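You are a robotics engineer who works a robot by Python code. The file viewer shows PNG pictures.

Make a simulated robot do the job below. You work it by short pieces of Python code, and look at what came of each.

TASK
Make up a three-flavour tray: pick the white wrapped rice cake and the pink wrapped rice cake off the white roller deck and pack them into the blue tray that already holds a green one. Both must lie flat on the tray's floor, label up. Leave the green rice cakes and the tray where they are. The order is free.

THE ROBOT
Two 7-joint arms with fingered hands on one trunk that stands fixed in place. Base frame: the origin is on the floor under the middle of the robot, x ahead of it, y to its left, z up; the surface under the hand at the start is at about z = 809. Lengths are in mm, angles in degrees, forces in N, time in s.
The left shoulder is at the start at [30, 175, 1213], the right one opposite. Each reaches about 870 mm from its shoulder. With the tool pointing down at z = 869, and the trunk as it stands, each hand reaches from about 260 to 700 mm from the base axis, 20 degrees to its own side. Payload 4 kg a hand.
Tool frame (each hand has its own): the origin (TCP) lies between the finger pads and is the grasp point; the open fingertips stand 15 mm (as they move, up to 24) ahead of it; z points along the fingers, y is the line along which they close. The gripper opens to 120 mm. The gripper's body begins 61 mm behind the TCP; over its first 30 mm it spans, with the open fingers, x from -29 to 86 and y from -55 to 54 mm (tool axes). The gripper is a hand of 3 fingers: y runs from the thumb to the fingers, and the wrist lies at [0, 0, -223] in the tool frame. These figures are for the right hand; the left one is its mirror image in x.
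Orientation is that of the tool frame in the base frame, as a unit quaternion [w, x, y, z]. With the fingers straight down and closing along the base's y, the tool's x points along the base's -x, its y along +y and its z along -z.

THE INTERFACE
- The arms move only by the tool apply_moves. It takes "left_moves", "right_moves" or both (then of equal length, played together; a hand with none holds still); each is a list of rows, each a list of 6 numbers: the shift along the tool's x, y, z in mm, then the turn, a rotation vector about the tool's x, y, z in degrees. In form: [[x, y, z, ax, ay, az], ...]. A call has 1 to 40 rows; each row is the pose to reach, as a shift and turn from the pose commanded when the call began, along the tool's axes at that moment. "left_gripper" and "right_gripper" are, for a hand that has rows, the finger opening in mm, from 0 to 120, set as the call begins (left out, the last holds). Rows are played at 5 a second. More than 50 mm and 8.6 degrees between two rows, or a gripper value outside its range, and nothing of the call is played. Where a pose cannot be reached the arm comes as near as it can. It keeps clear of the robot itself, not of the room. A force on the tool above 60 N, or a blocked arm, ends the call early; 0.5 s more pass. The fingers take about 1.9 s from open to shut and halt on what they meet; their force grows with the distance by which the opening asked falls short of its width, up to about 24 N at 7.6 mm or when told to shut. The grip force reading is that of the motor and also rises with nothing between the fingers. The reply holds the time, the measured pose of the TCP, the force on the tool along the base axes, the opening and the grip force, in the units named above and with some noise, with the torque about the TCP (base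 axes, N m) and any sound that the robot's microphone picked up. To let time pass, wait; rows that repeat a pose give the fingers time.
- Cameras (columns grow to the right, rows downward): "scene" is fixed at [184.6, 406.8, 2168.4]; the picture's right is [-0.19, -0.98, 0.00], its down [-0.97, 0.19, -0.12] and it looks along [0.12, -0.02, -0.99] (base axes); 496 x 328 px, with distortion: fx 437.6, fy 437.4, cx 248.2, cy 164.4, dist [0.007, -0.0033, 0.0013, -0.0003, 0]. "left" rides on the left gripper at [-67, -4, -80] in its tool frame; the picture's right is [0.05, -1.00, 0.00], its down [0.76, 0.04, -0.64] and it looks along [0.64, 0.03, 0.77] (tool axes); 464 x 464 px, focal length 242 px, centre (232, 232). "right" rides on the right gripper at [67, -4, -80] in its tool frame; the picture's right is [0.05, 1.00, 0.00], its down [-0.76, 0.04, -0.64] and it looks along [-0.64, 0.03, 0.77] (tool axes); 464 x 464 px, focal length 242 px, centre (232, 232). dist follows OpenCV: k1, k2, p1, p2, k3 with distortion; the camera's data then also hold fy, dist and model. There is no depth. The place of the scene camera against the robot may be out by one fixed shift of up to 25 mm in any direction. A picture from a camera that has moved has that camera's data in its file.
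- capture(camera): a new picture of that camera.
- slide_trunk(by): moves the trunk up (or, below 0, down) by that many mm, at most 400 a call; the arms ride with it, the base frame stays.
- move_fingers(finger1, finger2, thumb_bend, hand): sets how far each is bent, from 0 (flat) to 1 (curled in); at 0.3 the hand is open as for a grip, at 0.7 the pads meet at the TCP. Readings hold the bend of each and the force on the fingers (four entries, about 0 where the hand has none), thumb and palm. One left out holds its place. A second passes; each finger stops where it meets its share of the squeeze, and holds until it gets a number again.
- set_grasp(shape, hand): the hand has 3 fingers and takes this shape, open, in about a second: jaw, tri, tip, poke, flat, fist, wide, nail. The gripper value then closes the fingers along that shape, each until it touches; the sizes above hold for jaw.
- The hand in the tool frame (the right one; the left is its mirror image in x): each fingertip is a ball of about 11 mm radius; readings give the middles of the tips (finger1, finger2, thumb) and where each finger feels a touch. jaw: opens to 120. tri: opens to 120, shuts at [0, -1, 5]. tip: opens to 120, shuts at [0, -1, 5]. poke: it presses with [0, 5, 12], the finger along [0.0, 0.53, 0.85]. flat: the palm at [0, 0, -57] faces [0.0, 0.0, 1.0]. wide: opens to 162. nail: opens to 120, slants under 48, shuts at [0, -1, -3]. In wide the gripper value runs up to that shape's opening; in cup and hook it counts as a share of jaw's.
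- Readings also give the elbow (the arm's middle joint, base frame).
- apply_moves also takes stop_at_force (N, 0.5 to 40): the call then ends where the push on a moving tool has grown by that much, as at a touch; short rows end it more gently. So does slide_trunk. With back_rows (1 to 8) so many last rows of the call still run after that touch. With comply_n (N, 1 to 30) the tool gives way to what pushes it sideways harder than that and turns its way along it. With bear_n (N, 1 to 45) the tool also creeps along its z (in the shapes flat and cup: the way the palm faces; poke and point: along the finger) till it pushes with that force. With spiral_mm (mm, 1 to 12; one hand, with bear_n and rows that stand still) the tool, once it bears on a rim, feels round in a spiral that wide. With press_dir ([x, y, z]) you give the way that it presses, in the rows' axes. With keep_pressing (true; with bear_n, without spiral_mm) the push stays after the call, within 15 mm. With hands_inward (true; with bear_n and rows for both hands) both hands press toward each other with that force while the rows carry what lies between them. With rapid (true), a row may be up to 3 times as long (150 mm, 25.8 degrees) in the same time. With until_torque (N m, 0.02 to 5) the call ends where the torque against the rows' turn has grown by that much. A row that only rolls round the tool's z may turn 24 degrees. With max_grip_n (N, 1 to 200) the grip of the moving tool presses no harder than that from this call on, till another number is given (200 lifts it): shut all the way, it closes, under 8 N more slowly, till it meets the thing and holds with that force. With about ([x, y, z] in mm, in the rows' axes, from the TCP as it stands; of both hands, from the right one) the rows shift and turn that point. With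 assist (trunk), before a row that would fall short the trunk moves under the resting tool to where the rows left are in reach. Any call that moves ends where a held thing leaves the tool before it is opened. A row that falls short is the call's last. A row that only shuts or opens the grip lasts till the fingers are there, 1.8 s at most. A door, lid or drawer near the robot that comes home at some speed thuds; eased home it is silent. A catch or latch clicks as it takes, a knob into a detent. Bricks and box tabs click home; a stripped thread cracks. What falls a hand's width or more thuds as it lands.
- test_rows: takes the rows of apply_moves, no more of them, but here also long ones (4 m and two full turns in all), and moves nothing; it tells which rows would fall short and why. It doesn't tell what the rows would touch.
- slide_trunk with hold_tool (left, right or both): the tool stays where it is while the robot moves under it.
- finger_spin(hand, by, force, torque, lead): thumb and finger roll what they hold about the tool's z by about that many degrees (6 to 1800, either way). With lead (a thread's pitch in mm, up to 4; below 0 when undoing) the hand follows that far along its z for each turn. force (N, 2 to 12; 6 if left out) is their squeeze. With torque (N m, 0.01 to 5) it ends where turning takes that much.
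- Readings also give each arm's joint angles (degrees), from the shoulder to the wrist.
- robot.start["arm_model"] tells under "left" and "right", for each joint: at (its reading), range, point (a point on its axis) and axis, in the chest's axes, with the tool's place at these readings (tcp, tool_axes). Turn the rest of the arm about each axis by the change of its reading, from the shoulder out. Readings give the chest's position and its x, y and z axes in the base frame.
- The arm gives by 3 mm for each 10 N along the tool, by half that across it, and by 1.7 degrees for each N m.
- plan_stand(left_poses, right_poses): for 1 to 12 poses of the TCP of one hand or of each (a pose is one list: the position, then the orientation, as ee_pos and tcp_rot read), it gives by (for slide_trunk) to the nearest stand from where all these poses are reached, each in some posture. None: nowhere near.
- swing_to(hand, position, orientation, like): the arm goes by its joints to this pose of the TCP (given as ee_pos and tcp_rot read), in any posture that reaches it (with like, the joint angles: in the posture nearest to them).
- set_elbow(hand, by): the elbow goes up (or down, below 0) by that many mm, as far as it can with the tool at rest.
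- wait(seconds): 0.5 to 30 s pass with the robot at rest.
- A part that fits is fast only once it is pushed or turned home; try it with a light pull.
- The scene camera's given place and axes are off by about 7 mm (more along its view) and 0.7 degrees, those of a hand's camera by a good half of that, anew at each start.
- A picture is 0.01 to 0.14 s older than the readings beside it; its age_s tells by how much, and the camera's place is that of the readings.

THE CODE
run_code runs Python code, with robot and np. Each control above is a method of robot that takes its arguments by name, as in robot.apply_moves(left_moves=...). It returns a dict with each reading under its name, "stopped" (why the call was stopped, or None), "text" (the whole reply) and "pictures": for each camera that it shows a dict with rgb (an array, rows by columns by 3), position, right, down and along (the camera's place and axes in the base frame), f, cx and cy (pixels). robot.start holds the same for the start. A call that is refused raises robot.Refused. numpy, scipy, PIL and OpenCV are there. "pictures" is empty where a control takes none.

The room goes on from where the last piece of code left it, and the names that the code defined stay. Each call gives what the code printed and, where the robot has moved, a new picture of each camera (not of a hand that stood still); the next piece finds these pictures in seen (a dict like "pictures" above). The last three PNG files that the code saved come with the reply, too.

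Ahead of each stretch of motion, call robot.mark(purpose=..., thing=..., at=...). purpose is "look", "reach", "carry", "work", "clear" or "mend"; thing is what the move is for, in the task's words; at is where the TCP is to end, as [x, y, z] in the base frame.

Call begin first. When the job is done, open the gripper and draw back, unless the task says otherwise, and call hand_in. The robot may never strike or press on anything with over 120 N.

Request:
begin()

```text
The code runs in /workdir/runs/start0.
time_s: 0.0
left_ee_pos: [325.2, 415.3, 1136.1]
left_tcp_rot: [0.0, 0.0, 1.0, 0.0]
left_contact_force: [-0.2, -0.7, 1.1]
left_moment: [-0.02, 0.01, 0.01]
left_grip_width: 119.9
left_gripper_force: 0.1
left_shape: jaw
left_bend: [0.3, 0.3, 0.3]
left_finger forces: [0.0, 0.0, 0.0, 0.1, 0.1, 0.1]
left_fingertips: [[-14.7, 71.8, 4.8], [14.2, 70.9, 4.9], [-0.5, -71.7, 3.3]]
left_joint angles: [8.1, 3.3, -23.6, 114.6, -19.7, 53.3, 69.0]
left_elbow: [80.5, 308.9, 1513.6]
right_ee_pos: [440.0, 85.9, 1106.9]
right_tcp_rot: [0.001, 0.001, 1.0, 0.0]
right_contact_force: [0.1, -0.6, 0.0]
right_moment: [-0.01, 0.02, -0.02]
right_grip_width: 120.0
right_gripper_force: 0.1
right_shape: jaw
right_bend: [0.3, 0.3, 0.3]
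right_finger forces: [0.1, 0.0, 0.0, 0.0, 0.1, 0.0]
right_fingertips: [[14.7, 70.7, 4.6], [-15.2, 70.5, 4.7], [0.2, -72.0, 2.4]]
right_joint angles: [-33.4, 44.2, 2.2, 91.4, -21.1, 58.2, -41.5]
right_elbow: [243.0, -114.3, 1462.1]
trunk travel left (down, up): [-275.0, 265.0]
chest position: [-1.0, 1.0, 1214.4]
chest axes: [[1.0, 0.0, -0.0003], [0.0, 1.0, -0.0001], [0.0003, 0.0001, 1.0]]
at 0 s; pictures: scene, right, left
```

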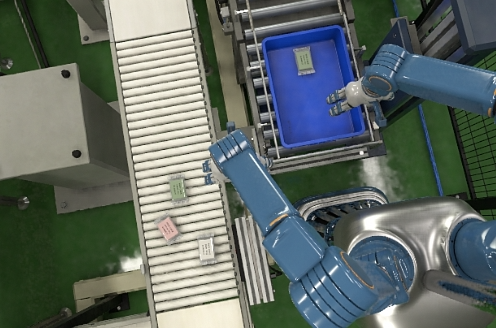

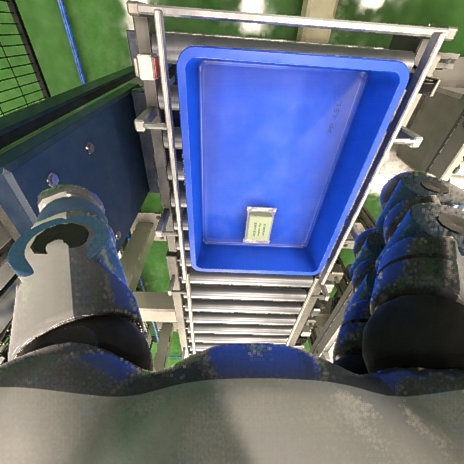

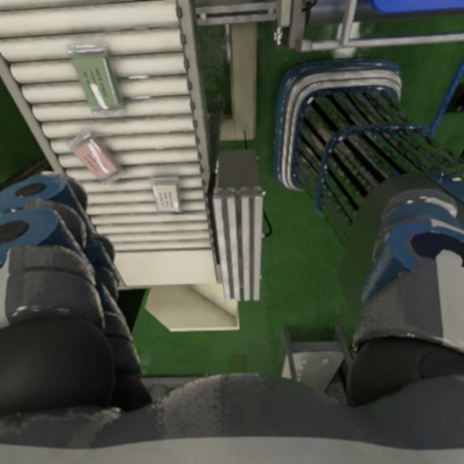

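```python
from PIL import Image
import cv2
S=robot.start
print(S.keys())
for k,p in S['pictures'].items():
    print(k,{a:(b if a!='rgb' else b.shape) for a,b in p.items()})
def up(p,box,s,name):
    im=Image.fromarray(p['rgb']).crop(box); im=im.resize((im.width*s,im.height*s),Image.BICUBIC); im.save(name)
P0=S['pictures']
up(P0['scene'],(130,150,260,290),7,'a.png')
up(P0['left'],(40,20,240,240),5,'b.png')
up(P0['scene'],(230,0,400,180),5,'c.png')
print(S['arm_model'])
```

```text
dict_keys(['stopped', 'text', 'time_s', 'left_ee_pos', 'left_tcp_rot', 'left_contact_force', 'left_moment', 'left_grip_width', 'left_gripper_force', 'left_shape', 'left_bend', 'left_finger forces', 'left_fingertips', 'left_joint angles', 'left_elbow', 'right_ee_pos', 'right_tcp_rot', 'right_contact_force', 'right_moment', 'right_grip_width', 'right_gripper_force', 'right_shape', 'right_bend', 'right_finger forces', 'right_fingertips', 'right_joint angles', 'right_elbow', 'trunk travel left (down, up)', 'chest position', 'chest axes', 'pictures', 'arm_model'])
scene {'position': array([ 184.6,  406.8, 2168.4]), 'right': array([-0.1931, -0.9812,  0.    ]), 'down': array([-0.9736,  0.1916, -0.124 ]), 'along': array([ 0.1217, -0.0239, -0.9923]), 'f': 437.6, 'cx': 248.2, 'cy': 164.4, 'fy': 437.4, 'dist': array([ 0.007 , -0.0033,  0.0013, -0.0003,  0.    ]), 'model': 'radial', 'age_s': 0.023, 'rgb': (328, 496, 3)}
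right {'position': array([ 371.3,   82.6, 1185.2]), 'right': array([-5.340e-02,  9.985e-01,  2.000e-04]), 'down': array([0.7641, 0.0407, 0.6439]), 'along': array([ 0.643 ,  0.0345, -0.7651]), 'f': 241.6, 'cx': 232.0, 'cy': 232.0, 'age_s': 0.017, 'rgb': (464, 464, 3)}
left {'position': array([ 391.3,  412.1, 1216.7]), 'right': array([-5.430e-02, -9.985e-01,  7.000e-04]), 'down': array([-0.7636,  0.042 ,  0.6442]), 'along': array([-0.6434,  0.0345, -0.7647]), 'f': 241.6, 'cx': 232.0, 'cy': 232.0, 'age_s': 0.018, 'rgb': (464, 464, 3)}
{'left': {'at': [8.09, 3.3, -23.63, 114.58, -19.69, 53.28, 69.02], 'range': [[-129.0, 129.0], [-84.0, 118.0], [-147.0, 147.0], [2.0, 147.0], [-164.0, 164.0], [-115.0, 115.0], [-172.0, 172.0]], 'point': [[29.7, 120.1, -150.1], [29.6, 174.9, 0.2], [35.3, 209.9, 93.6], [79.0, 308.5, 303.2], [167.2, 355.3, 271.6], [323.6, 415.2, 146.7], [323.6, 415.2, 76.7]], 'axis': [[-0.0003, 0.3428, 0.9394], [-0.1407, 0.93, -0.3395], [-0.0567, -0.3499, -0.9351], [-0.5251, 0.807, -0.2702], [-0.7486, -0.287, 0.5977], [-0.358, 0.9337, 0.0], [-0.0003, 0.0, 1.0]], 'slides': [False, False, False, False, False, False, False], 'tcp': [323.7, 415.2, -75.9], 'tool_axes': [[-1.0, 0.0, -0.0003], [0.0, 1.0, 0.0001], [0.0003, 0.0, -1.0]]}, 'right': {'at': [-33.42, 44.2, 2.18, 91.4, -21.1, 58.15, -41.48], 'range': [[-129.0, 129.0], [-84.0, 118.0], [-147.0, 147.0], [2.0, 147.0], [-164.0, 164.0], [-115.0, 115.0], [-172.0, 172.0]], 'point': [[29.7, -120.2, -150.1], [29.6, -175.1, 0.2], [87.7, -163.6, 80.6], [244.0, -113.9, 249.9], [320.7, -46.6, 226.6], [438.3, 86.3, 116.4], [438.3, 86.3, 46.4]], 'axis': [[0.0003, 0.343, -0.9394], [-0.5508, 0.784, 0.2861], [0.5816, 0.1148, 0.8053], [-0.5733, 0.7602, 0.3057], [0.5628, 0.6364, -0.5275], [-0.7492, 0.6623, -0.0002], [0.0003, 0.0, -1.0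]], 'slides': [False, False, False, False, False, False, False], 'tcp': [438.3, 86.3, -106.2], 'tool_axes': [[-1.0, 0.0, -0.0003], [0.0, 1.0, 0.0], [0.0003, 0.0, -1.0]]}}
at 0 s; pictures: a.png, b.png, c.png
```

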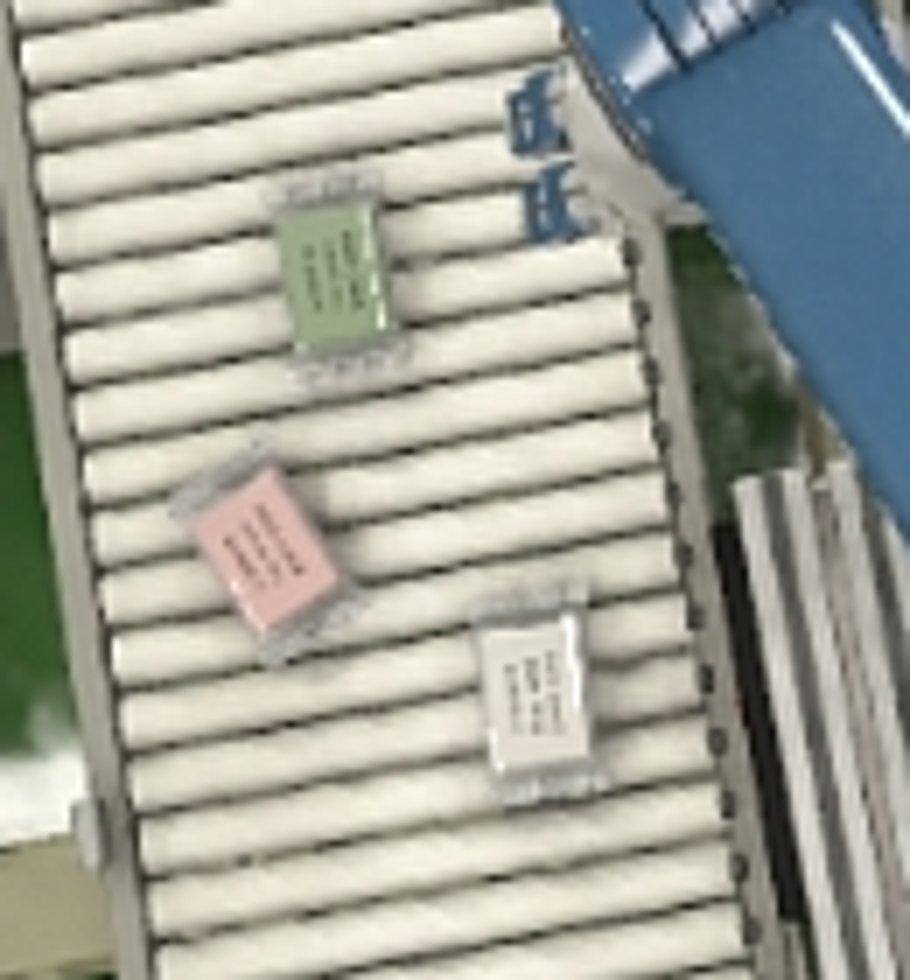

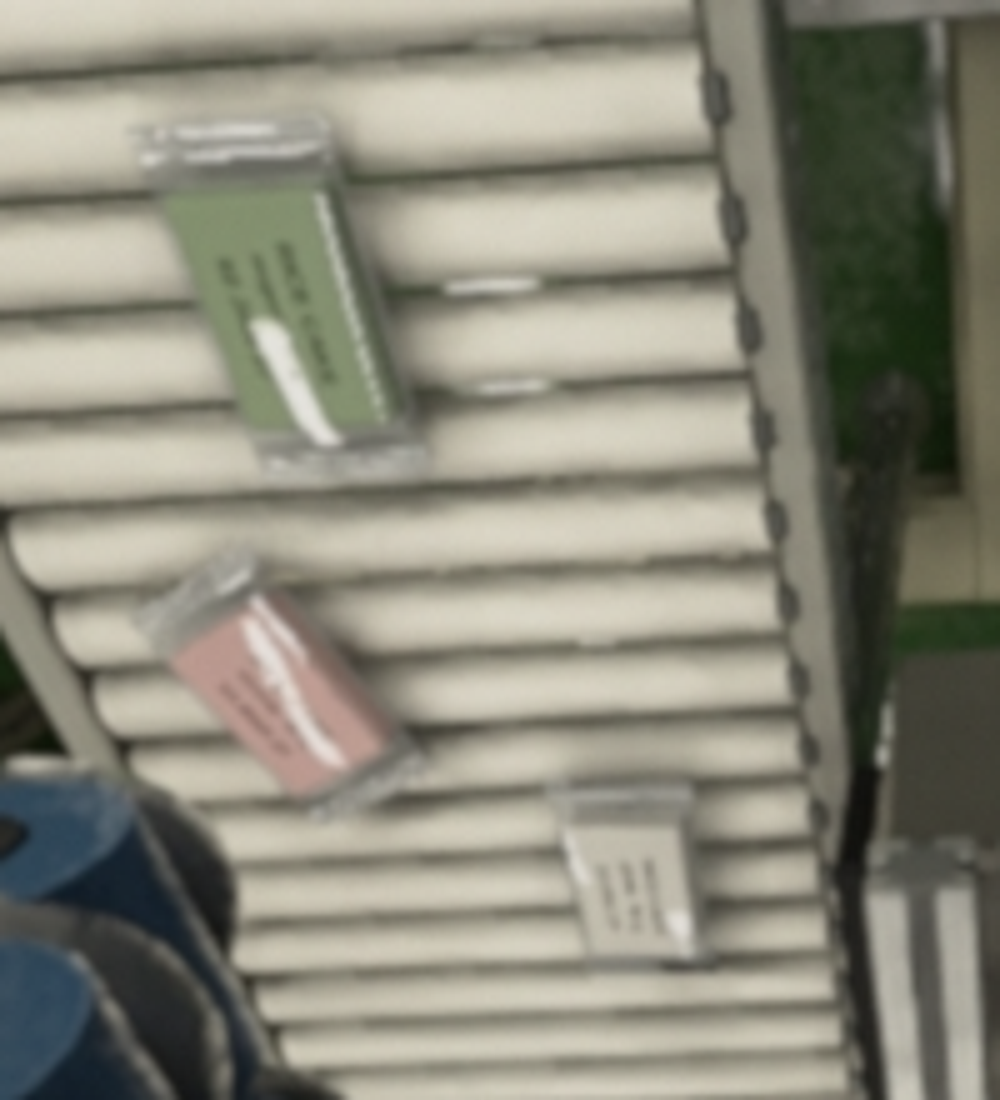

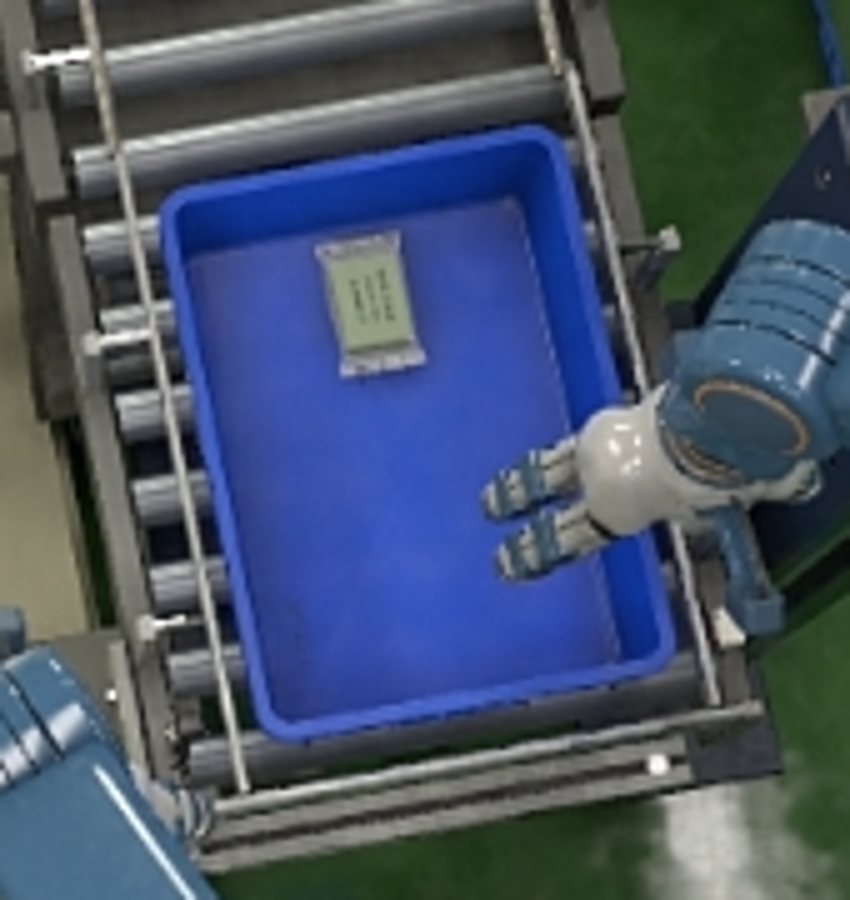

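```python
from scipy.spatial.transform import Rotation as Rot
np.set_printoptions(precision=1,suppress=True)
def ray(p,u,v):
    if 'dist' in p:
        K=np.array([[p['f'],0,p['cx']],[0,p.get('fy',p['f']),p['cy']],[0,0,1]])
        x,y=cv2.undistortPoints(np.array([[[u,v]]],float),K,np.array(p['dist']))[0,0]
    else: x,y=(u-p['cx'])/p['f'],(v-p['cy'])/p['f']
    d=np.array(p['along'])+x*np.array(p['right'])+y*np.array(p['down'])
    return np.array(p['position'],float),d/np.linalg.norm(d)
def onz(p,u,v,z):
    o,d=ray(p,u,v); return o+d*(z-o[2])/d[2]
def tri(*obs):
    A=np.zeros((3,3));b=np.zeros(3);R=[]
    for p,u,v in obs:
        o,d=ray(p,u,v);M=np.eye(3)-np.outer(d,d);A+=M;b+=M@o;R.append((o,M))
    X=np.linalg.solve(A,b);return X,[round(float(np.linalg.norm(M@(X-o))),1) for o,M in R]
def proj(p,X):
    d=np.array(X,float)-p['position'];z=d@p['along']
    return np.array([p['cx']+p['f']*(d@p['right'])/z,p['cy']+p['f']*(d@p['down'])/z])
A=lambda x,y:(P0['scene'],130+x/7,150+y/7)
B=lambda x,y:(P0['left'],40+x/5,20+y/5)
C=lambda x,y:(P0['scene'],230+x/5,y/5)
dat={'green':([(275,210),(373,200),(390,335),(297,352)],[(163,195),(325,190),(390,420),(252,430)]),
'pink':([(188,522),(272,468),(342,575),(262,632)],[(168,655),(255,595),(385,745),(305,795)]),
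'white':([(480,628),(575,612),(592,758),(497,772)],[(565,825),(680,825),(697,955),(590,958)])}
for k,(a,b) in dat.items():
    print(k)
    for i,j in zip(a,b): print(tri(A(*i),B(*j)), onz(*A(*i),830), onz(*B(*j),830))
up(P0['right'],(160,20,440,300),4,'a.png')
```

```text
green
(array([361.3, 630.3, 803.4]), [10.7, 10.7]) [348.2 621.4 830. ] [372.1 621.2 830. ]
(array([359. , 589.4, 789.9]), [11.4, 11.4]) [344.2 578.5 830. ] [370.9 578.6 830. ]
(array([297.7, 596.6, 775.1]), [11.8, 11.8]) [284.6 581.5 830. ] [316.8 581.1 830. ]
(array([298.5, 636.7, 788. ]), [12.5, 12.5]) [285.2 622.5 830. ] [316.4 622.1 830. ]
pink
(array([231.5, 696. , 792.7]), [10.8, 10.8]) [222.  681.3 830. ] [252.6 678.2 830. ]
(array([248.7, 656.9, 789.3]), [12.1, 12.1]) [237.8 641.8 830. ] [270.  641.5 830. ]
(array([192.9, 634.2, 786.5]), [9.5, 9.5]) [186.8 619.9 830. ] [217.9 618.8 830. ]
(array([175.1, 672.4, 788.7]), [8.9, 8.9]) [169.6 657.9 830. ] [200.8 653.9 830. ]
white
(array([155.4, 577.7, 782.2]), [7.3, 7.3]) [153.1 565.6 830. ] [184.1 565.4 830. ]
(array([152.5, 533.7, 779.2]), [5.4, 5.4]) [151.8 524.2 830. ] [181.8 524.1 830. ]
(array([ 88.1, 538.7, 778.8]), [6.1, 6.1]) [ 89.8 528.3 830. ] [125. 529. 830.]
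(array([ 92.1, 582. , 785.1]), [8.0, 8.0]) [ 91.9 569.3 830. ] [125.9 571.1 830. ]
at 0 s; pictures: a.png
```

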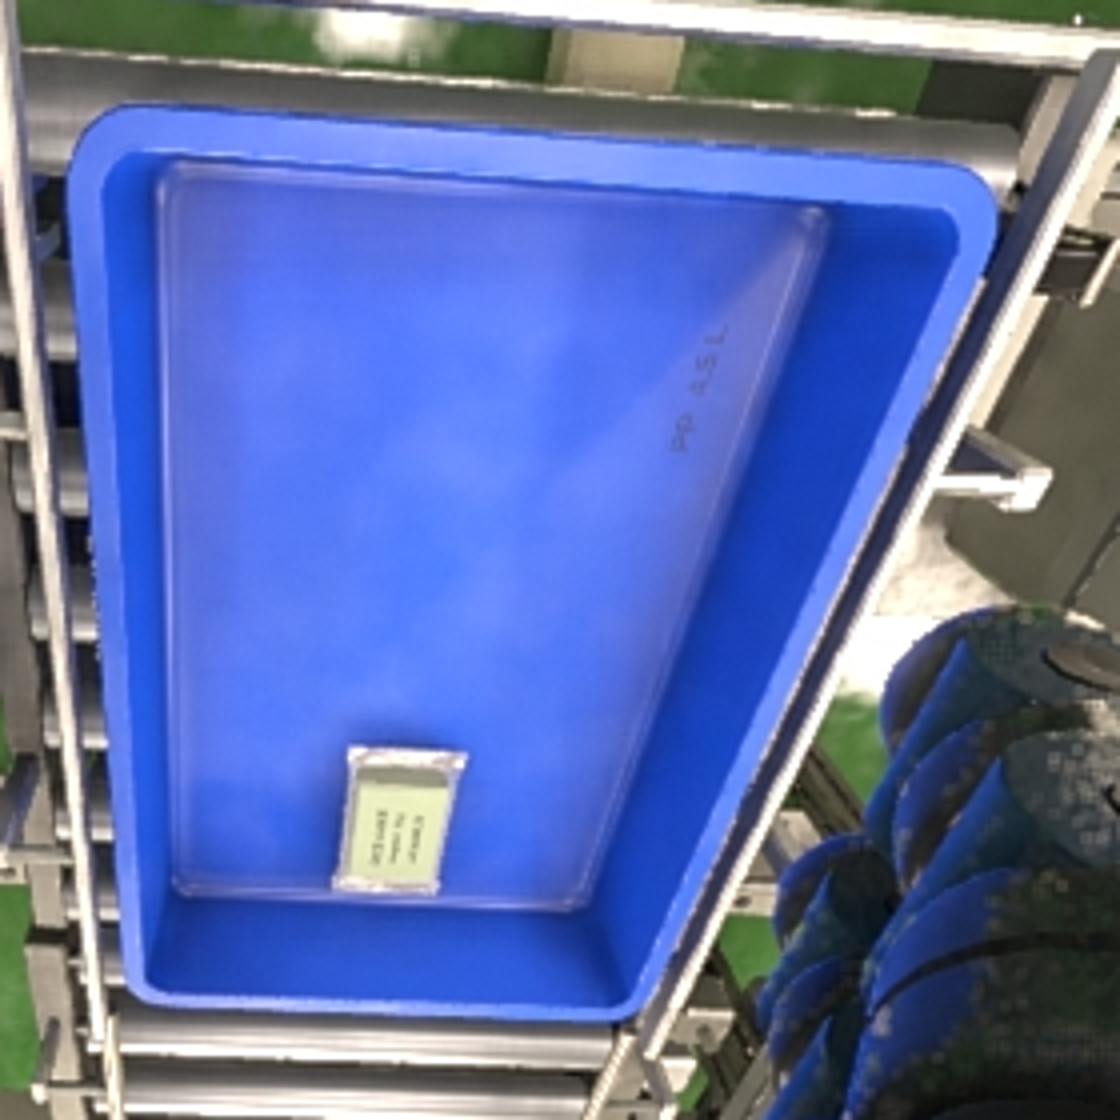

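```python
D=lambda x,y:(P0['right'],160+x/4,20+y/4)
for nm,c,d in [('rim FL',(160,195),(640,1025)),('rim FR',(558,120),(128,1005)),('rim NR',(680,668),(65,100)),('rim NL',(268,748),(1018,165)),
 ('floor FL',(190,257),(582,912)),('floor FR',(520,197),(175,893)),('floor NR',(622,660),(162,163)),
 ('g',(327,262),(432,880)),('g',(398,252),(350,875)),('g',(413,338),(358,785)),('g',(342,350),(448,790))]:
    print(nm,tri(C(*c),D(*d)),onz(*C(*c),809),onz(*D(*d),809))
up(P0['scene'],(200,90,300,190),9,'a.png')
up(P0['left'],(180,0,464,120),4,'b.png')
up(P0['scene'],(0,0,496,328),3,'c.png')
```

```text
rim FL (array([708. , 261.3, 900. ]), [0.2, 0.2]) [745.7 250.7 809. ] [815.2 318.4 809. ]
rim FR (array([703.9,  23. , 905.4]), [7.0, 7.0]) [745.8 -14.1 809. ] [813.3  11.9 809. ]
rim NR (array([376. ,  20.4, 882.4]), [13.1, 13.1]) [375.8  -9.9 809. ] [390.3  14.9 809. ]
rim NL (array([375.7, 265.7, 887.8]), [10.9, 10.9]) [375.9 255.8 809. ] [390.6 316.9 809. ]
floor FL (array([688. , 243.5, 845.9]), [1.5, 1.5]) [700.8 240.  809. ] [724.  260.2 809. ]
floor FR (array([677.4,  41.8, 860.3]), [5.7, 5.7]) [699.2  21.6 809. ] [721.8  41.5 809. ]
floor NR (array([388. ,  47.9, 878.9]), [11.0, 11.0]) [387.9  24.8 809. ] [404.7  44.2 809. ]
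g (array([661.9, 163.3, 858.5]), [0.6, 0.6]) [680.4 153.7 809. ] [705.3 176.  809. ]
g (array([654.8, 122.7, 867.7]), [3.1, 3.1]) [678.1 107.2 809. ] [704.1 132.8 809. ]
g (array([599.9, 123.3, 871.7]), [0.3, 0.3]) [619.8 109.8 809. ] [646.  131.2 809. ]
g (array([606.4, 163.9, 860.5]), [2.8, 2.8]) [620.8 156.4 809. ] [646.7 175.  809. ]
at 0 s; pictures: a.png, b.png, c.png
```

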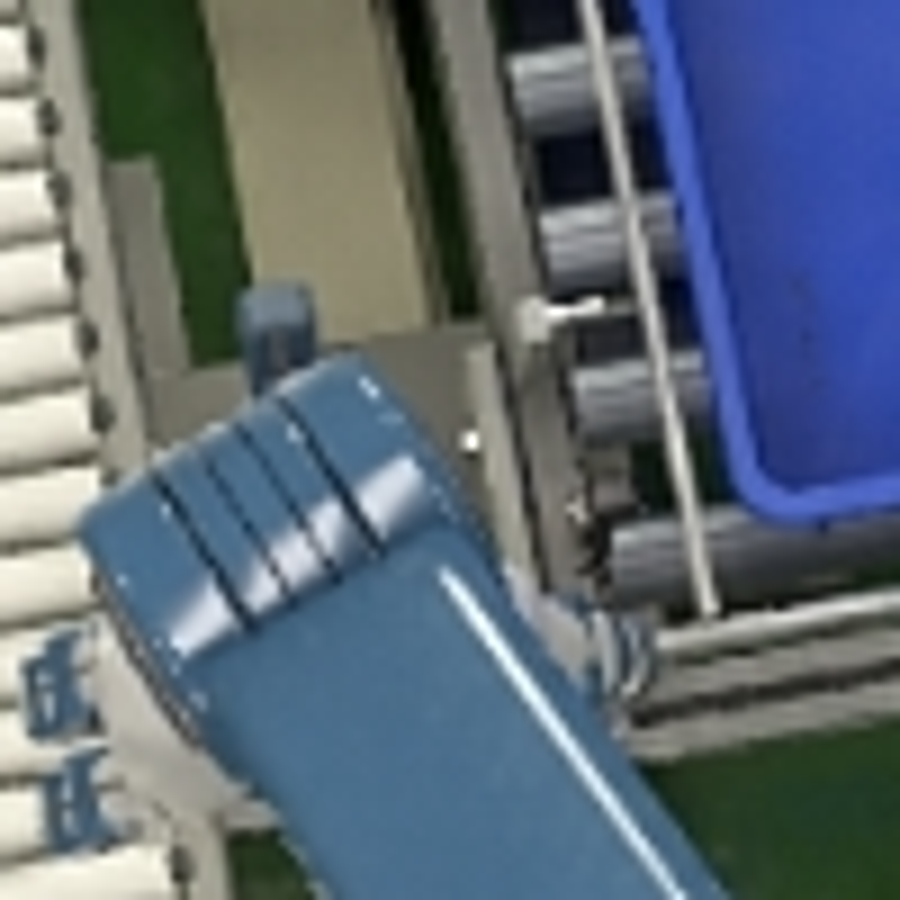

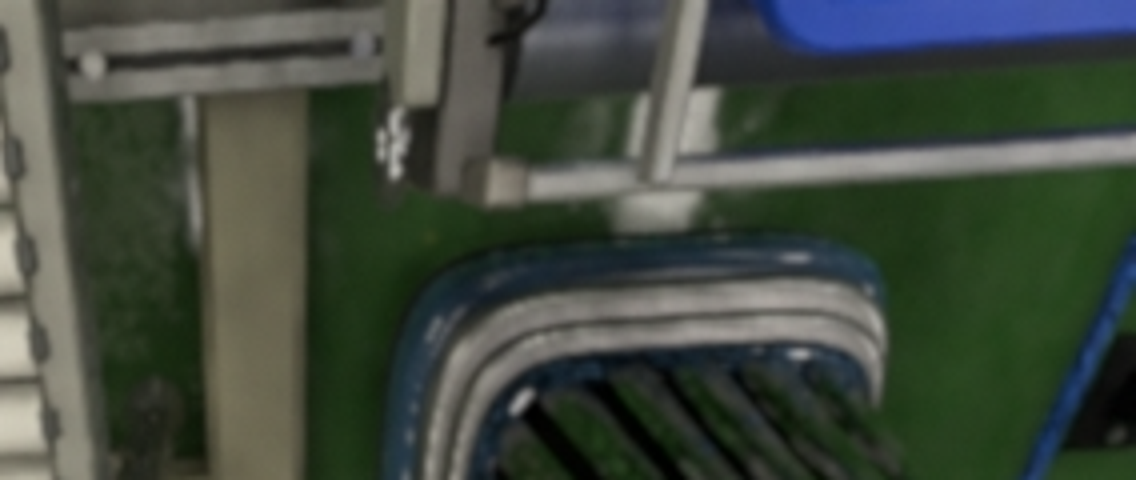

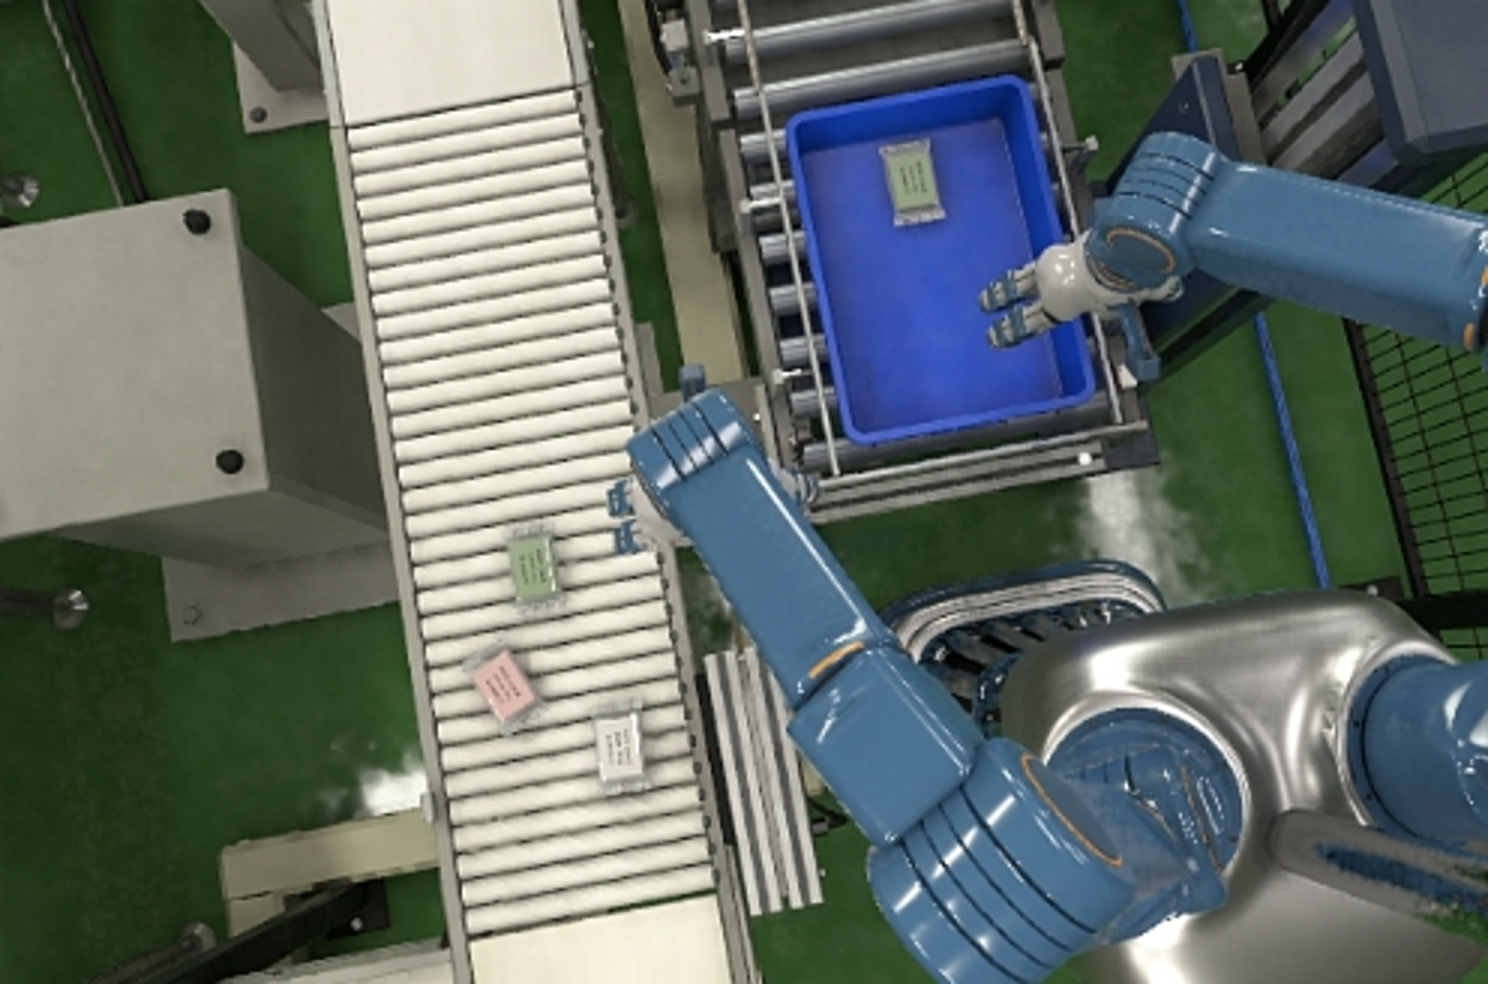

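```python
from scipy.optimize import least_squares
def adj(p,q):
    r=Rot.from_rotvec(np.radians(q[3:6])).as_matrix()
    o=dict(p);o['position']=np.array(p['position'])+q[:3]
    for k in('right','down','along'):o[k]=r@np.array(p[k])
    return o
pts=[]
for k,(a,b) in dat.items():
    for i,j in zip(a,b): pts.append(('deck',[('scene',)+A(*i)[1:],('left',)+B(*j)[1:]]))
for g,c,d in [('rim',(160,195),(640,1025)),('rim',(558,120),(128,1005)),('rim',(680,668),(65,100)),('rim',(268,748),(1018,165)),
 ('floor',(190,257),(582,912)),('floor',(520,197),(175,893)),('floor',(622,660),(162,163)),
 ('g',(327,262),(432,880)),('g',(398,252),(350,875)),('g',(413,338),(358,785)),('g',(342,350),(448,790))]:
    pts.append((g,[('scene',)+C(*c)[1:],('right',)+D(*d)[1:]]))
G=['deck','rim','floor','g']
def res(x,show=False):
    cams={k:adj(P0[k],x[6*i:6*i+6]) for i,k in enumerate(['scene','left','right'])}
    z=dict(zip(G,x[18:22]));r=[]
    for g,obs in pts:
        X=[onz(cams[c],u,v,z[g]) for c,u,v in obs]
        r+=list((X[0]-X[1])[:2]/(4 if g in('rim','floor') else 2))
        if show:print(g,X[0],X[1])
    r+=list(x[:3]/14)+list(x[3:6]/.45)+list(x[6:9]/2.5)+list(x[9:12]/.25)+list(x[12:15]/2.5)+list(x[15:18]/.25)
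    return np.array(r)
x0=np.r_[np.zeros(18),830,890,809,825]
s=least_squares(res,x0);print(s.x,s.cost);res(s.x,True)
print(np.sqrt(np.diag(np.linalg.inv(s.jac.T@s.jac))))
SC=adj(P0['scene'],s.x[:6])
for X in [(425.3,156.6,1102.3),(455.2,156.4,1102.2),(339.9,487,1131),(311,486,1131),(371.3,82.6,1185.2),(391.3,412.1,1216.7)]:
    print(X,proj(SC,X)*3,proj(P0['scene'],X)*3)
```

```text
[ 19.8   1.4 -18.6   0.3  -0.2   0.1  -1.8   1.6  -0.2   0.1   0.1   0.
   1.2  -1.7   0.8  -0.1  -0.1  -0.1 821.8 879.5 821.7 827.5] 15.837960978367661
deck [372.2 627.6 821.8] [369.2 628.3 821.8]
deck [368.3 585.  821.8] [367.9 584.7 821.8]
deck [309.  587.9 821.8] [312.7 587.2 821.8]
deck [309.5 628.7 821.8] [312.2 629.2 821.8]
deck [246.7 686.9 821.8] [247.  686.7 821.8]
deck [262.5 647.6 821.8] [264.8 649.1 821.8]
deck [211.8 625.8 821.8] [211.5 625.9 821.8]
deck [194.7 663.5 821.8] [194.  661.8 821.8]
deck [178.4 571.7 821.8] [177.  571.2 821.8]
deck [177.3 530.6 821.8] [174.7 529.  821.8]
deck [115.7 534.6 821.8] [116.6 534.  821.8]
deck [117.7 575.3 821.8] [117.4 577.  821.8]
rim [735.  268.9 879.5] [735.4 271.8 879.5]
rim [735.1  21.4 879.5] [733.8  21.7 879.5]
rim [389.1  25.1 879.5] [388.3  25.1 879.5]
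rim [388.8 273.1 879.5] [389.1 271.1 879.5]
floor [715.2 251.9 821.7] [715.3 251.5 821.7]
floor [713.7  38.6 821.7] [712.9  39.5 821.7]
floor [409.2  41.6 821.7] [405.3  43.  821.7]
g [693.  168.6 827.5] [691.9 168.5 827.5]
g [690.8 123.4 827.5] [690.7 127.4 827.5]
g [634.  126.  827.5] [635.2 125.9 827.5]
g [634.9 171.2 827.5] [635.8 167.7 827.5]
[ 8.2  8.4 10.3  0.4  0.3  0.2  2.2  2.3  2.5  0.2  0.2  0.2  2.2  2.3
  2.5  0.2  0.2  0.2  6.9  5.4  6.9  6. ]
(425.3, 156.6, 1102.3) [1002.1  334.4] [983.6 313. ]
(455.2, 156.4, 1102.2) [994.4 299.4] [976.1 278.7]
(339.9, 487, 1131) [619.3 509.5] [608.3 484.2]
(311, 486, 1131) [627.2 545.5] [616.1 519.3]
(371.3, 82.6, 1185.2) [1135.1  357.6] [1112.6  334. ]
(391.3, 412.1, 1216.7) [696.6 406.8] [683.5 381.9]
at 0 s; pictures: none, as the robot has not moved
```

```python
LC=adj(P0['left'],s.x[6:12]);RC=adj(P0['right'],s.x[12:18])
for a,b in [((707,657),(214,193)),((772,648),(262,190)),((752,913),(225,299)),((823,901),(260,299))]:
    print(tri((SC,a[0]/3,a[1]/3),(LC,*b)))
up(P0['scene'],(350,0,496,170),6,'a.png')
up(P0['right'],(0,0,200,330),4,'b.png')
up(P0['left'],(180,110,300,320),5,'c.png')
```

```text
(array([216.6, 448.1, 926.5]), [0.3, 0.3])
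(array([213.6, 384.3, 920. ]), [2.8, 2.8])
(array([-13.4, 450. , 940.8]), [0.4, 0.4])
(array([-14.8, 383.9, 942.4]), [2.4, 2.4])
at 0 s; pictures: a.png, b.png, c.png
```

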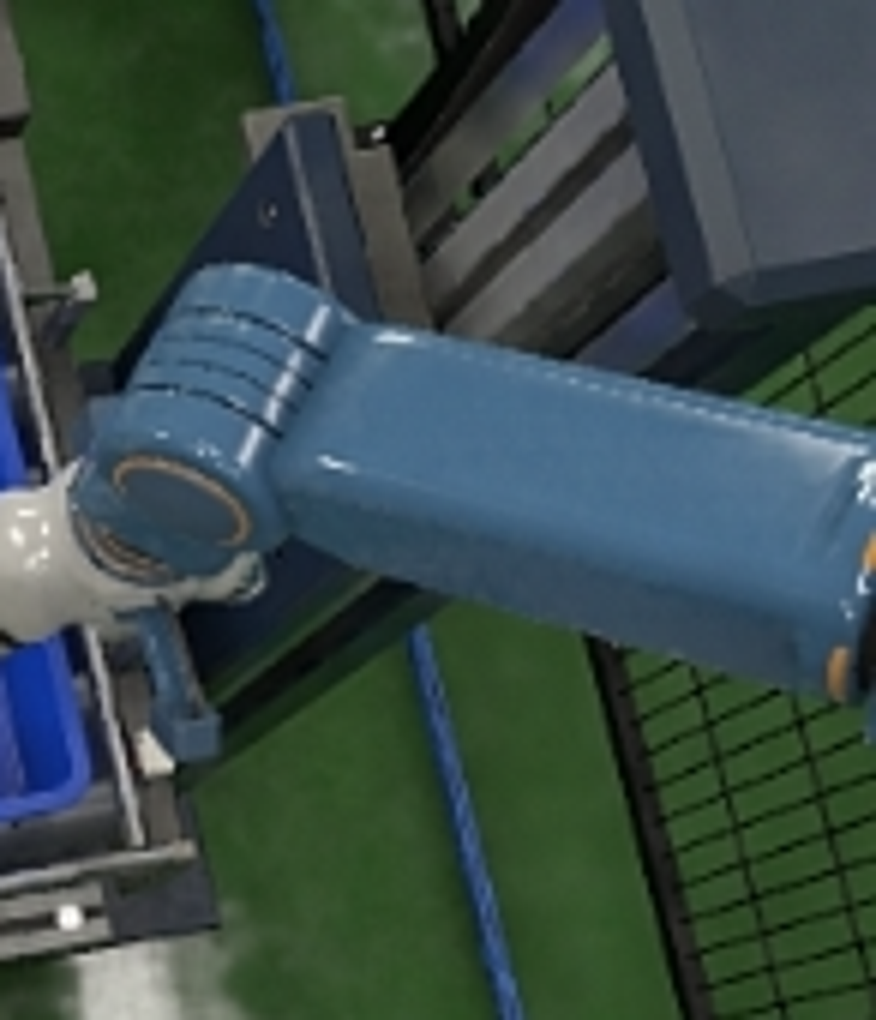

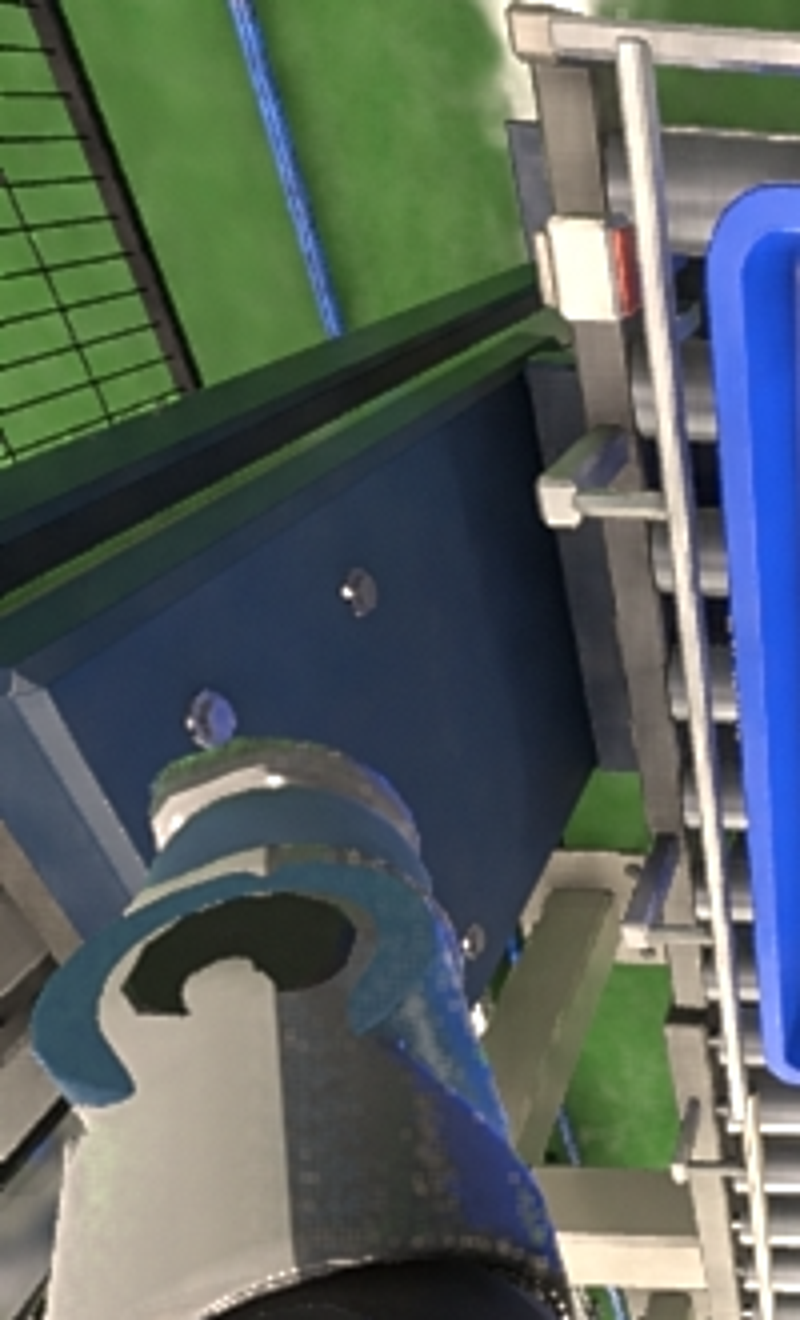

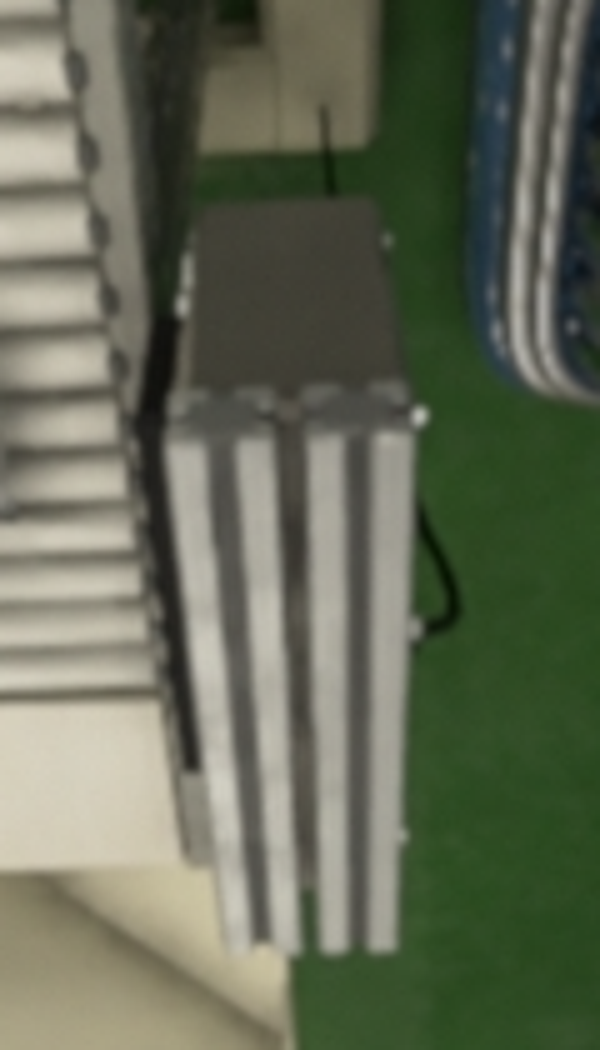

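```python
for z in (950,1100,1300): print(z,onz(SC,468,52,z),onz(SC,398,20,z))
print('fence',onz(SC,450,113,100),onz(SC,473,200,100))
def q2R(q): return Rot.from_quat([q[1],q[2],q[3],q[0]])
def R2q(R): x,y,z,w=R.as_quat(); return [w,x,y,z]
DOWN=q2R([0,0,1,0])
def ori(yaw,roll=0): return Rot.from_euler('z',yaw,degrees=True)*DOWN*Rot.from_euler('x',roll,degrees=True)
last=S
def pose(h): return np.array(last[h+'_ee_pos'],float),q2R(last[h+'_tcp_rot'])
def rows(h,poses):
    p0,R0=pose(h)
    return [list(map(float,np.r_[R0.inv().apply(np.array(p)-p0),(R0.inv()*R).as_rotvec(degrees=True)])) for p,R in poses]
def bez(ctrl,t):
    c=np.array(ctrl,float)
    while len(c)>1: c=c[:-1]*(1-t)+c[1:]*t
    return c[0]
def path(h,ctrl,R1,n,r0=0,r1=1):
    p0,R0=pose(h);c=[p0]+list(ctrl)
    T=np.linspace(0,1,400);Q=np.array([bez(c,t) for t in T]);L=np.r_[0,np.cumsum(np.linalg.norm(np.diff(Q,axis=0),axis=1))]
    rv=(R0.inv()*R1).as_rotvec();out=[]
    for i in range(1,n+1):
        u=i/n;f=0.3*u+0.7*(3*u*u-2*u**3)
        g=np.clip((f-r0)/(r1-r0),0,1)
        out.append((bez(c,np.interp(f*L[-1],L,T)),R0*Rot.from_rotvec(rv*g)))
    return out
def show(r,h='left'):
    print('stopped',r['stopped'])
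    for k in('ee_pos','tcp_rot','contact_force','moment','grip_width','gripper_force','finger forces','fingertips','joint angles','elbow'):print(k,r[h+'_'+k])
    print('chest',r['chest position'],'t',r['time_s'])
def tips(r,h='left'): return np.array(r[h+'_ee_pos'])+q2R(r[h+'_tcp_rot']).apply(np.array(r[h+'_fingertips']))
pl=path('left',[(165,560,1090),(147,553,900)],ori(-3.5),13)
pr=path('right',[(330,-60,1120)],ori(25),13)
for p,R in pl:print(p)
print(robot.test_rows(left_moves=rows('left',pl),right_moves=rows('right',pr))['text'])
print(robot.plan_stand(left_poses=[list(p)+R2q(R) for p,R in [((147,553,820),ori(-3.5)),((229,656,820),ori(24)),((560,148,825),ori(0)),((460,148,825),ori(0)),((460,148,950),ori(0))]])['text'])
```

```text
950 [ 554.  -291.4  950. ] [ 686.  -118.9  950. ]
1100 [ 510.3 -204.  1100. ] [ 625.8  -53.  1100. ]
1300 [ 452.   -87.3 1300. ] [ 545.5   34.9 1300. ]
fence [ 523.3 -625.7  100. ] [ 100.4 -626.8  100. ]
[ 316.2  423.4 1133.4]
[ 301.9  436.2 1128.3]
[ 283.3  452.7 1120.5]
[ 261.8  471.5 1109. ]
[ 238.8  491.1 1093.1]
[ 215.9  509.9 1072.2]
[ 195.1  526.2 1046.5]
[ 177.9  538.7 1017.2]
[165.1 546.9 986.6]
[156.5 551.3 957.4]
[151.2 553.1 932. ]
[148.3 553.3 912.3]
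[147. 553. 900.]
every row is in reach
left fingertips at the last pose, as now bent (base frame): [[165.0, 623.0, 896.0], [135.0, 625.0, 896.0], [141.0, 481.0, 898.0]]
right fingertips at the last pose, as now bent (base frame): [[286.0, -3.0, 1115.0], [313.0, 10.0, 1115.0], [360.0, -125.0, 1117.0]]
by: None
at 0 s; pictures: scene
```

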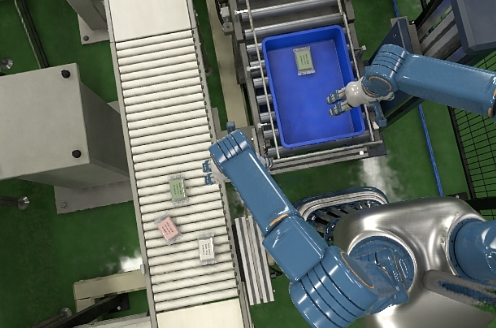

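```python
for p,R in [((147,553,820),ori(-3.5)),((229,656,820),ori(24)),((560,148,825),ori(0)),((560,148,825),ori(-30)),((520,148,825),ori(0)),((460,148,825),ori(0)),((460,148,950),ori(0)),((560,148,950),ori(0))]:
    print(p,robot.plan_stand(left_poses=[list(map(float,list(p)+R2q(R)))])['text'])
    print('   ',robot.test_rows(left_moves=rows('left',[(p,R)]))['text'])
```

```text
(147, 553, 820) by: 0.0
    every row is in reach
left fingertips at the last pose, as now bent (base frame): [[165.0, 623.0, 816.0], [135.0, 625.0, 816.0], [141.0, 481.0, 818.0]]
(229, 656, 820) by: -100.0
    every row is in reach
left fingertips at the last pose, as now bent (base frame): [[213.0, 727.0, 816.0], [185.0, 715.0, 816.0], [257.0, 590.0, 818.0]]
(560, 148, 825) by: -100.0
    every row is in reach
left fingertips at the last pose, as now bent (base frame): [[574.0, 219.0, 821.0], [544.0, 219.0, 821.0], [559.0, 76.0, 823.0]]
(560, 148, 825) by: -100.0
    every row is in reach
left fingertips at the last pose, as now bent (base frame): [[607.0, 202.0, 821.0], [581.0, 217.0, 821.0], [523.0, 86.0, 823.0]]
(520, 148, 825) by: -100.0
    left hand would fall short: row 1 (row 1: the arm would meet the other arm; short by 95.0 mm and 0.0 degrees; the last pose is in reach with the trunk moved by -100.0 mm; with assist the robot looks for a place from which the rows are in reach)
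left fingertips at the last pose, as now bent (base frame): [[534.0, 219.0, 821.0], [504.0, 219.0, 821.0], [519.0, 76.0, 823.0]]
(460, 148, 825) by: 100.0
    left hand would fall short: row 1 (row 1: the arm would meet the other arm; short by 97.0 mm and 0.0 degrees; the last pose is in reach with the trunk moved by 100.0 mm; with assist the robot looks for a place from which the rows are in reach)
left fingertips at the last pose, as now bent (base frame): [[474.0, 219.0, 821.0], [444.0, 219.0, 821.0], [459.0, 76.0, 823.0]]
(460, 148, 950) by: None
    left hand would fall short: row 1 (row 1: the arm would meet the other arm; short by 58.0 mm and 0.0 degrees; the last pose is in reach with the trunk moved by 250.0 mm; with assist the robot looks for a place from which the rows are in reach)
left fingertips at the last pose, as now bent (base frame): [[474.0, 219.0, 946.0], [444.0, 219.0, 946.0], [459.0, 76.0, 948.0]]
(560, 148, 950) by: 0.0
    every row is in reach
left fingertips at the last pose, as now bent (base frame): [[574.0, 219.0, 946.0], [544.0, 219.0, 946.0], [559.0, 76.0, 948.0]]
at 0 s; pictures: scene
```

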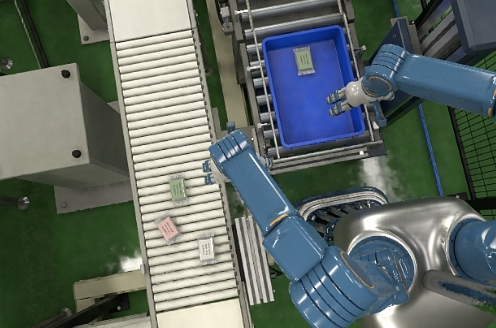

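```python
for pk in [(330,-60,1120),(320,-100,1120)]:
    Lp=[((229,656,950),ori(24)),((400,450,980),ori(10)),((460,148,950),ori(0)),((460,148,825),ori(0)),((460,148,1000),ori(0)),((560,148,950),ori(0)),((560,148,825),ori(0))]
    print(pk,robot.test_rows(left_moves=rows('left',Lp),right_moves=rows('right',[(pk,ori(25))]*len(Lp)))['text'])
```

```text
(330, -60, 1120) every row is in reach
left fingertips at the last pose, as now bent (base frame): [[574.0, 219.0, 821.0], [544.0, 219.0, 821.0], [559.0, 76.0, 823.0]]
right fingertips at the last pose, as now bent (base frame): [[286.0, -3.0, 1115.0], [313.0, 10.0, 1115.0], [360.0, -125.0, 1117.0]]
(320, -100, 1120) every row is in reach
left fingertips at the last pose, as now bent (base frame): [[574.0, 219.0, 821.0], [544.0, 219.0, 821.0], [559.0, 76.0, 823.0]]
right fingertips at the last pose, as now bent (base frame): [[276.0, -43.0, 1115.0], [303.0, -30.0, 1115.0], [350.0, -165.0, 1117.0]]
at 0 s; pictures: scene
```

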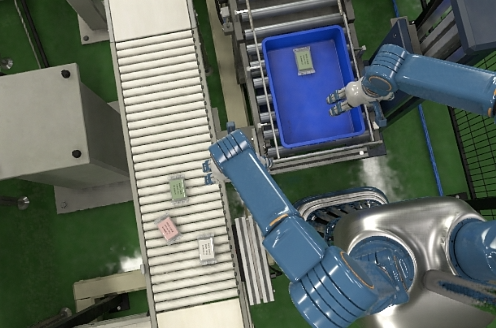

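```python
robot.mark(purpose='reach',thing='white wrapped rice cake',at=[147,553,900])
last=robot.apply_moves(left_moves=rows('left',pl),right_moves=rows('right',pr),left_gripper=72)
show(last);show(last,'right');print(tips(last))
P1=last['pictures']
up(P1['left'],(132,50,332,250),5,'a.png')
```

```text
stopped None
ee_pos [146.0, 553.2, 901.0]
tcp_rot [-0.002, 0.031, 1.0, 0.001]
contact_force [0.2, 0.0, -0.1]
moment [0.01, 0.01, 0.02]
grip_width 71.7
gripper_force 0.0
finger forces [0.0, 0.0, 0.0, 0.1, 0.0, 0.1]
fingertips [[-15.0, 46.1, 5.1], [14.9, 46.1, 5.2], [-0.3, -48.7, 2.8]]
joint angles [56.1, 30.7, -21.2, 115.0, 15.9, 17.2, -0.5]
elbow [128.4, 430.2, 1405.8]
chest [-1.0, 0.9, 1214.4] t 3.1
stopped None
ee_pos [328.7, -58.9, 1120.1]
tcp_rot [0.0, -0.218, 0.976, 0.0]
contact_force [-1.4, -0.3, 0.4]
moment [0.01, 0.01, 0.0]
grip_width 120.0
gripper_force 0.1
finger forces [0.1, 0.0, 0.0, 0.0, 0.0, 0.0]
fingertips [[14.7, 70.7, 4.6], [-15.2, 70.5, 4.7], [0.2, -72.0, 2.4]]
joint angles [-21.9, 16.1, 6.0, 128.1, -26.0, 48.6, -67.9]
elbow [143.6, -232.1, 1522.0]
chest [-1.0, 0.9, 1214.4] t 3.1
[[163.8 598.3 895.9]
 [134.  600.1 895.9]
 [143.3 504.6 898.1]]
Traceback (most recent call last):
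  File "code9", line 6, in <module>
    up(P1['left'],(132,50,332,250),5,'a.png')
       ~~^^^^^^^^
KeyError: 'left'
at 3 s; pictures: scene, right, left
```

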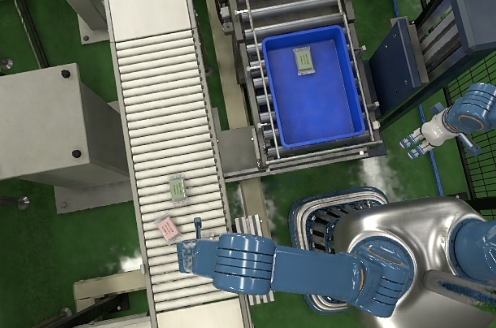

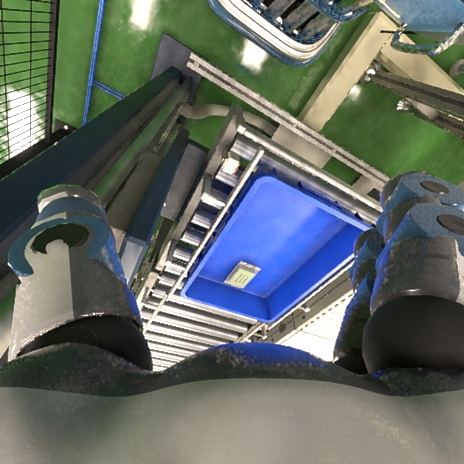

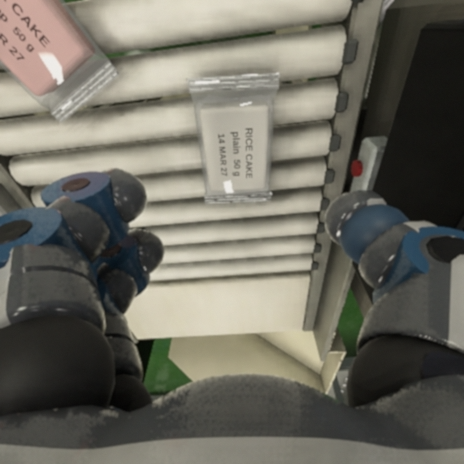

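```python
P1=dict(seen)
print({a:b for a,b in P1['left'].items() if a!='rgb'})
up(P1['left'],(160,50,320,220),6,'a.png')
up(P1['left'],(0,0,160,150),6,'b.png')
up(P1['right'],(170,160,390,340),5,'c.png')
```

```text
{'position': array([212.4, 545.7, 981.7]), 'right': array([-0.1, -1. , -0. ]), 'down': array([-0.8,  0.1,  0.6]), 'along': array([-0.6,  0.1, -0.8]), 'f': 241.6, 'cx': 232.0, 'cy': 232.0, 'age_s': 0.024}
at 3 s; pictures: a.png, b.png, c.png
```

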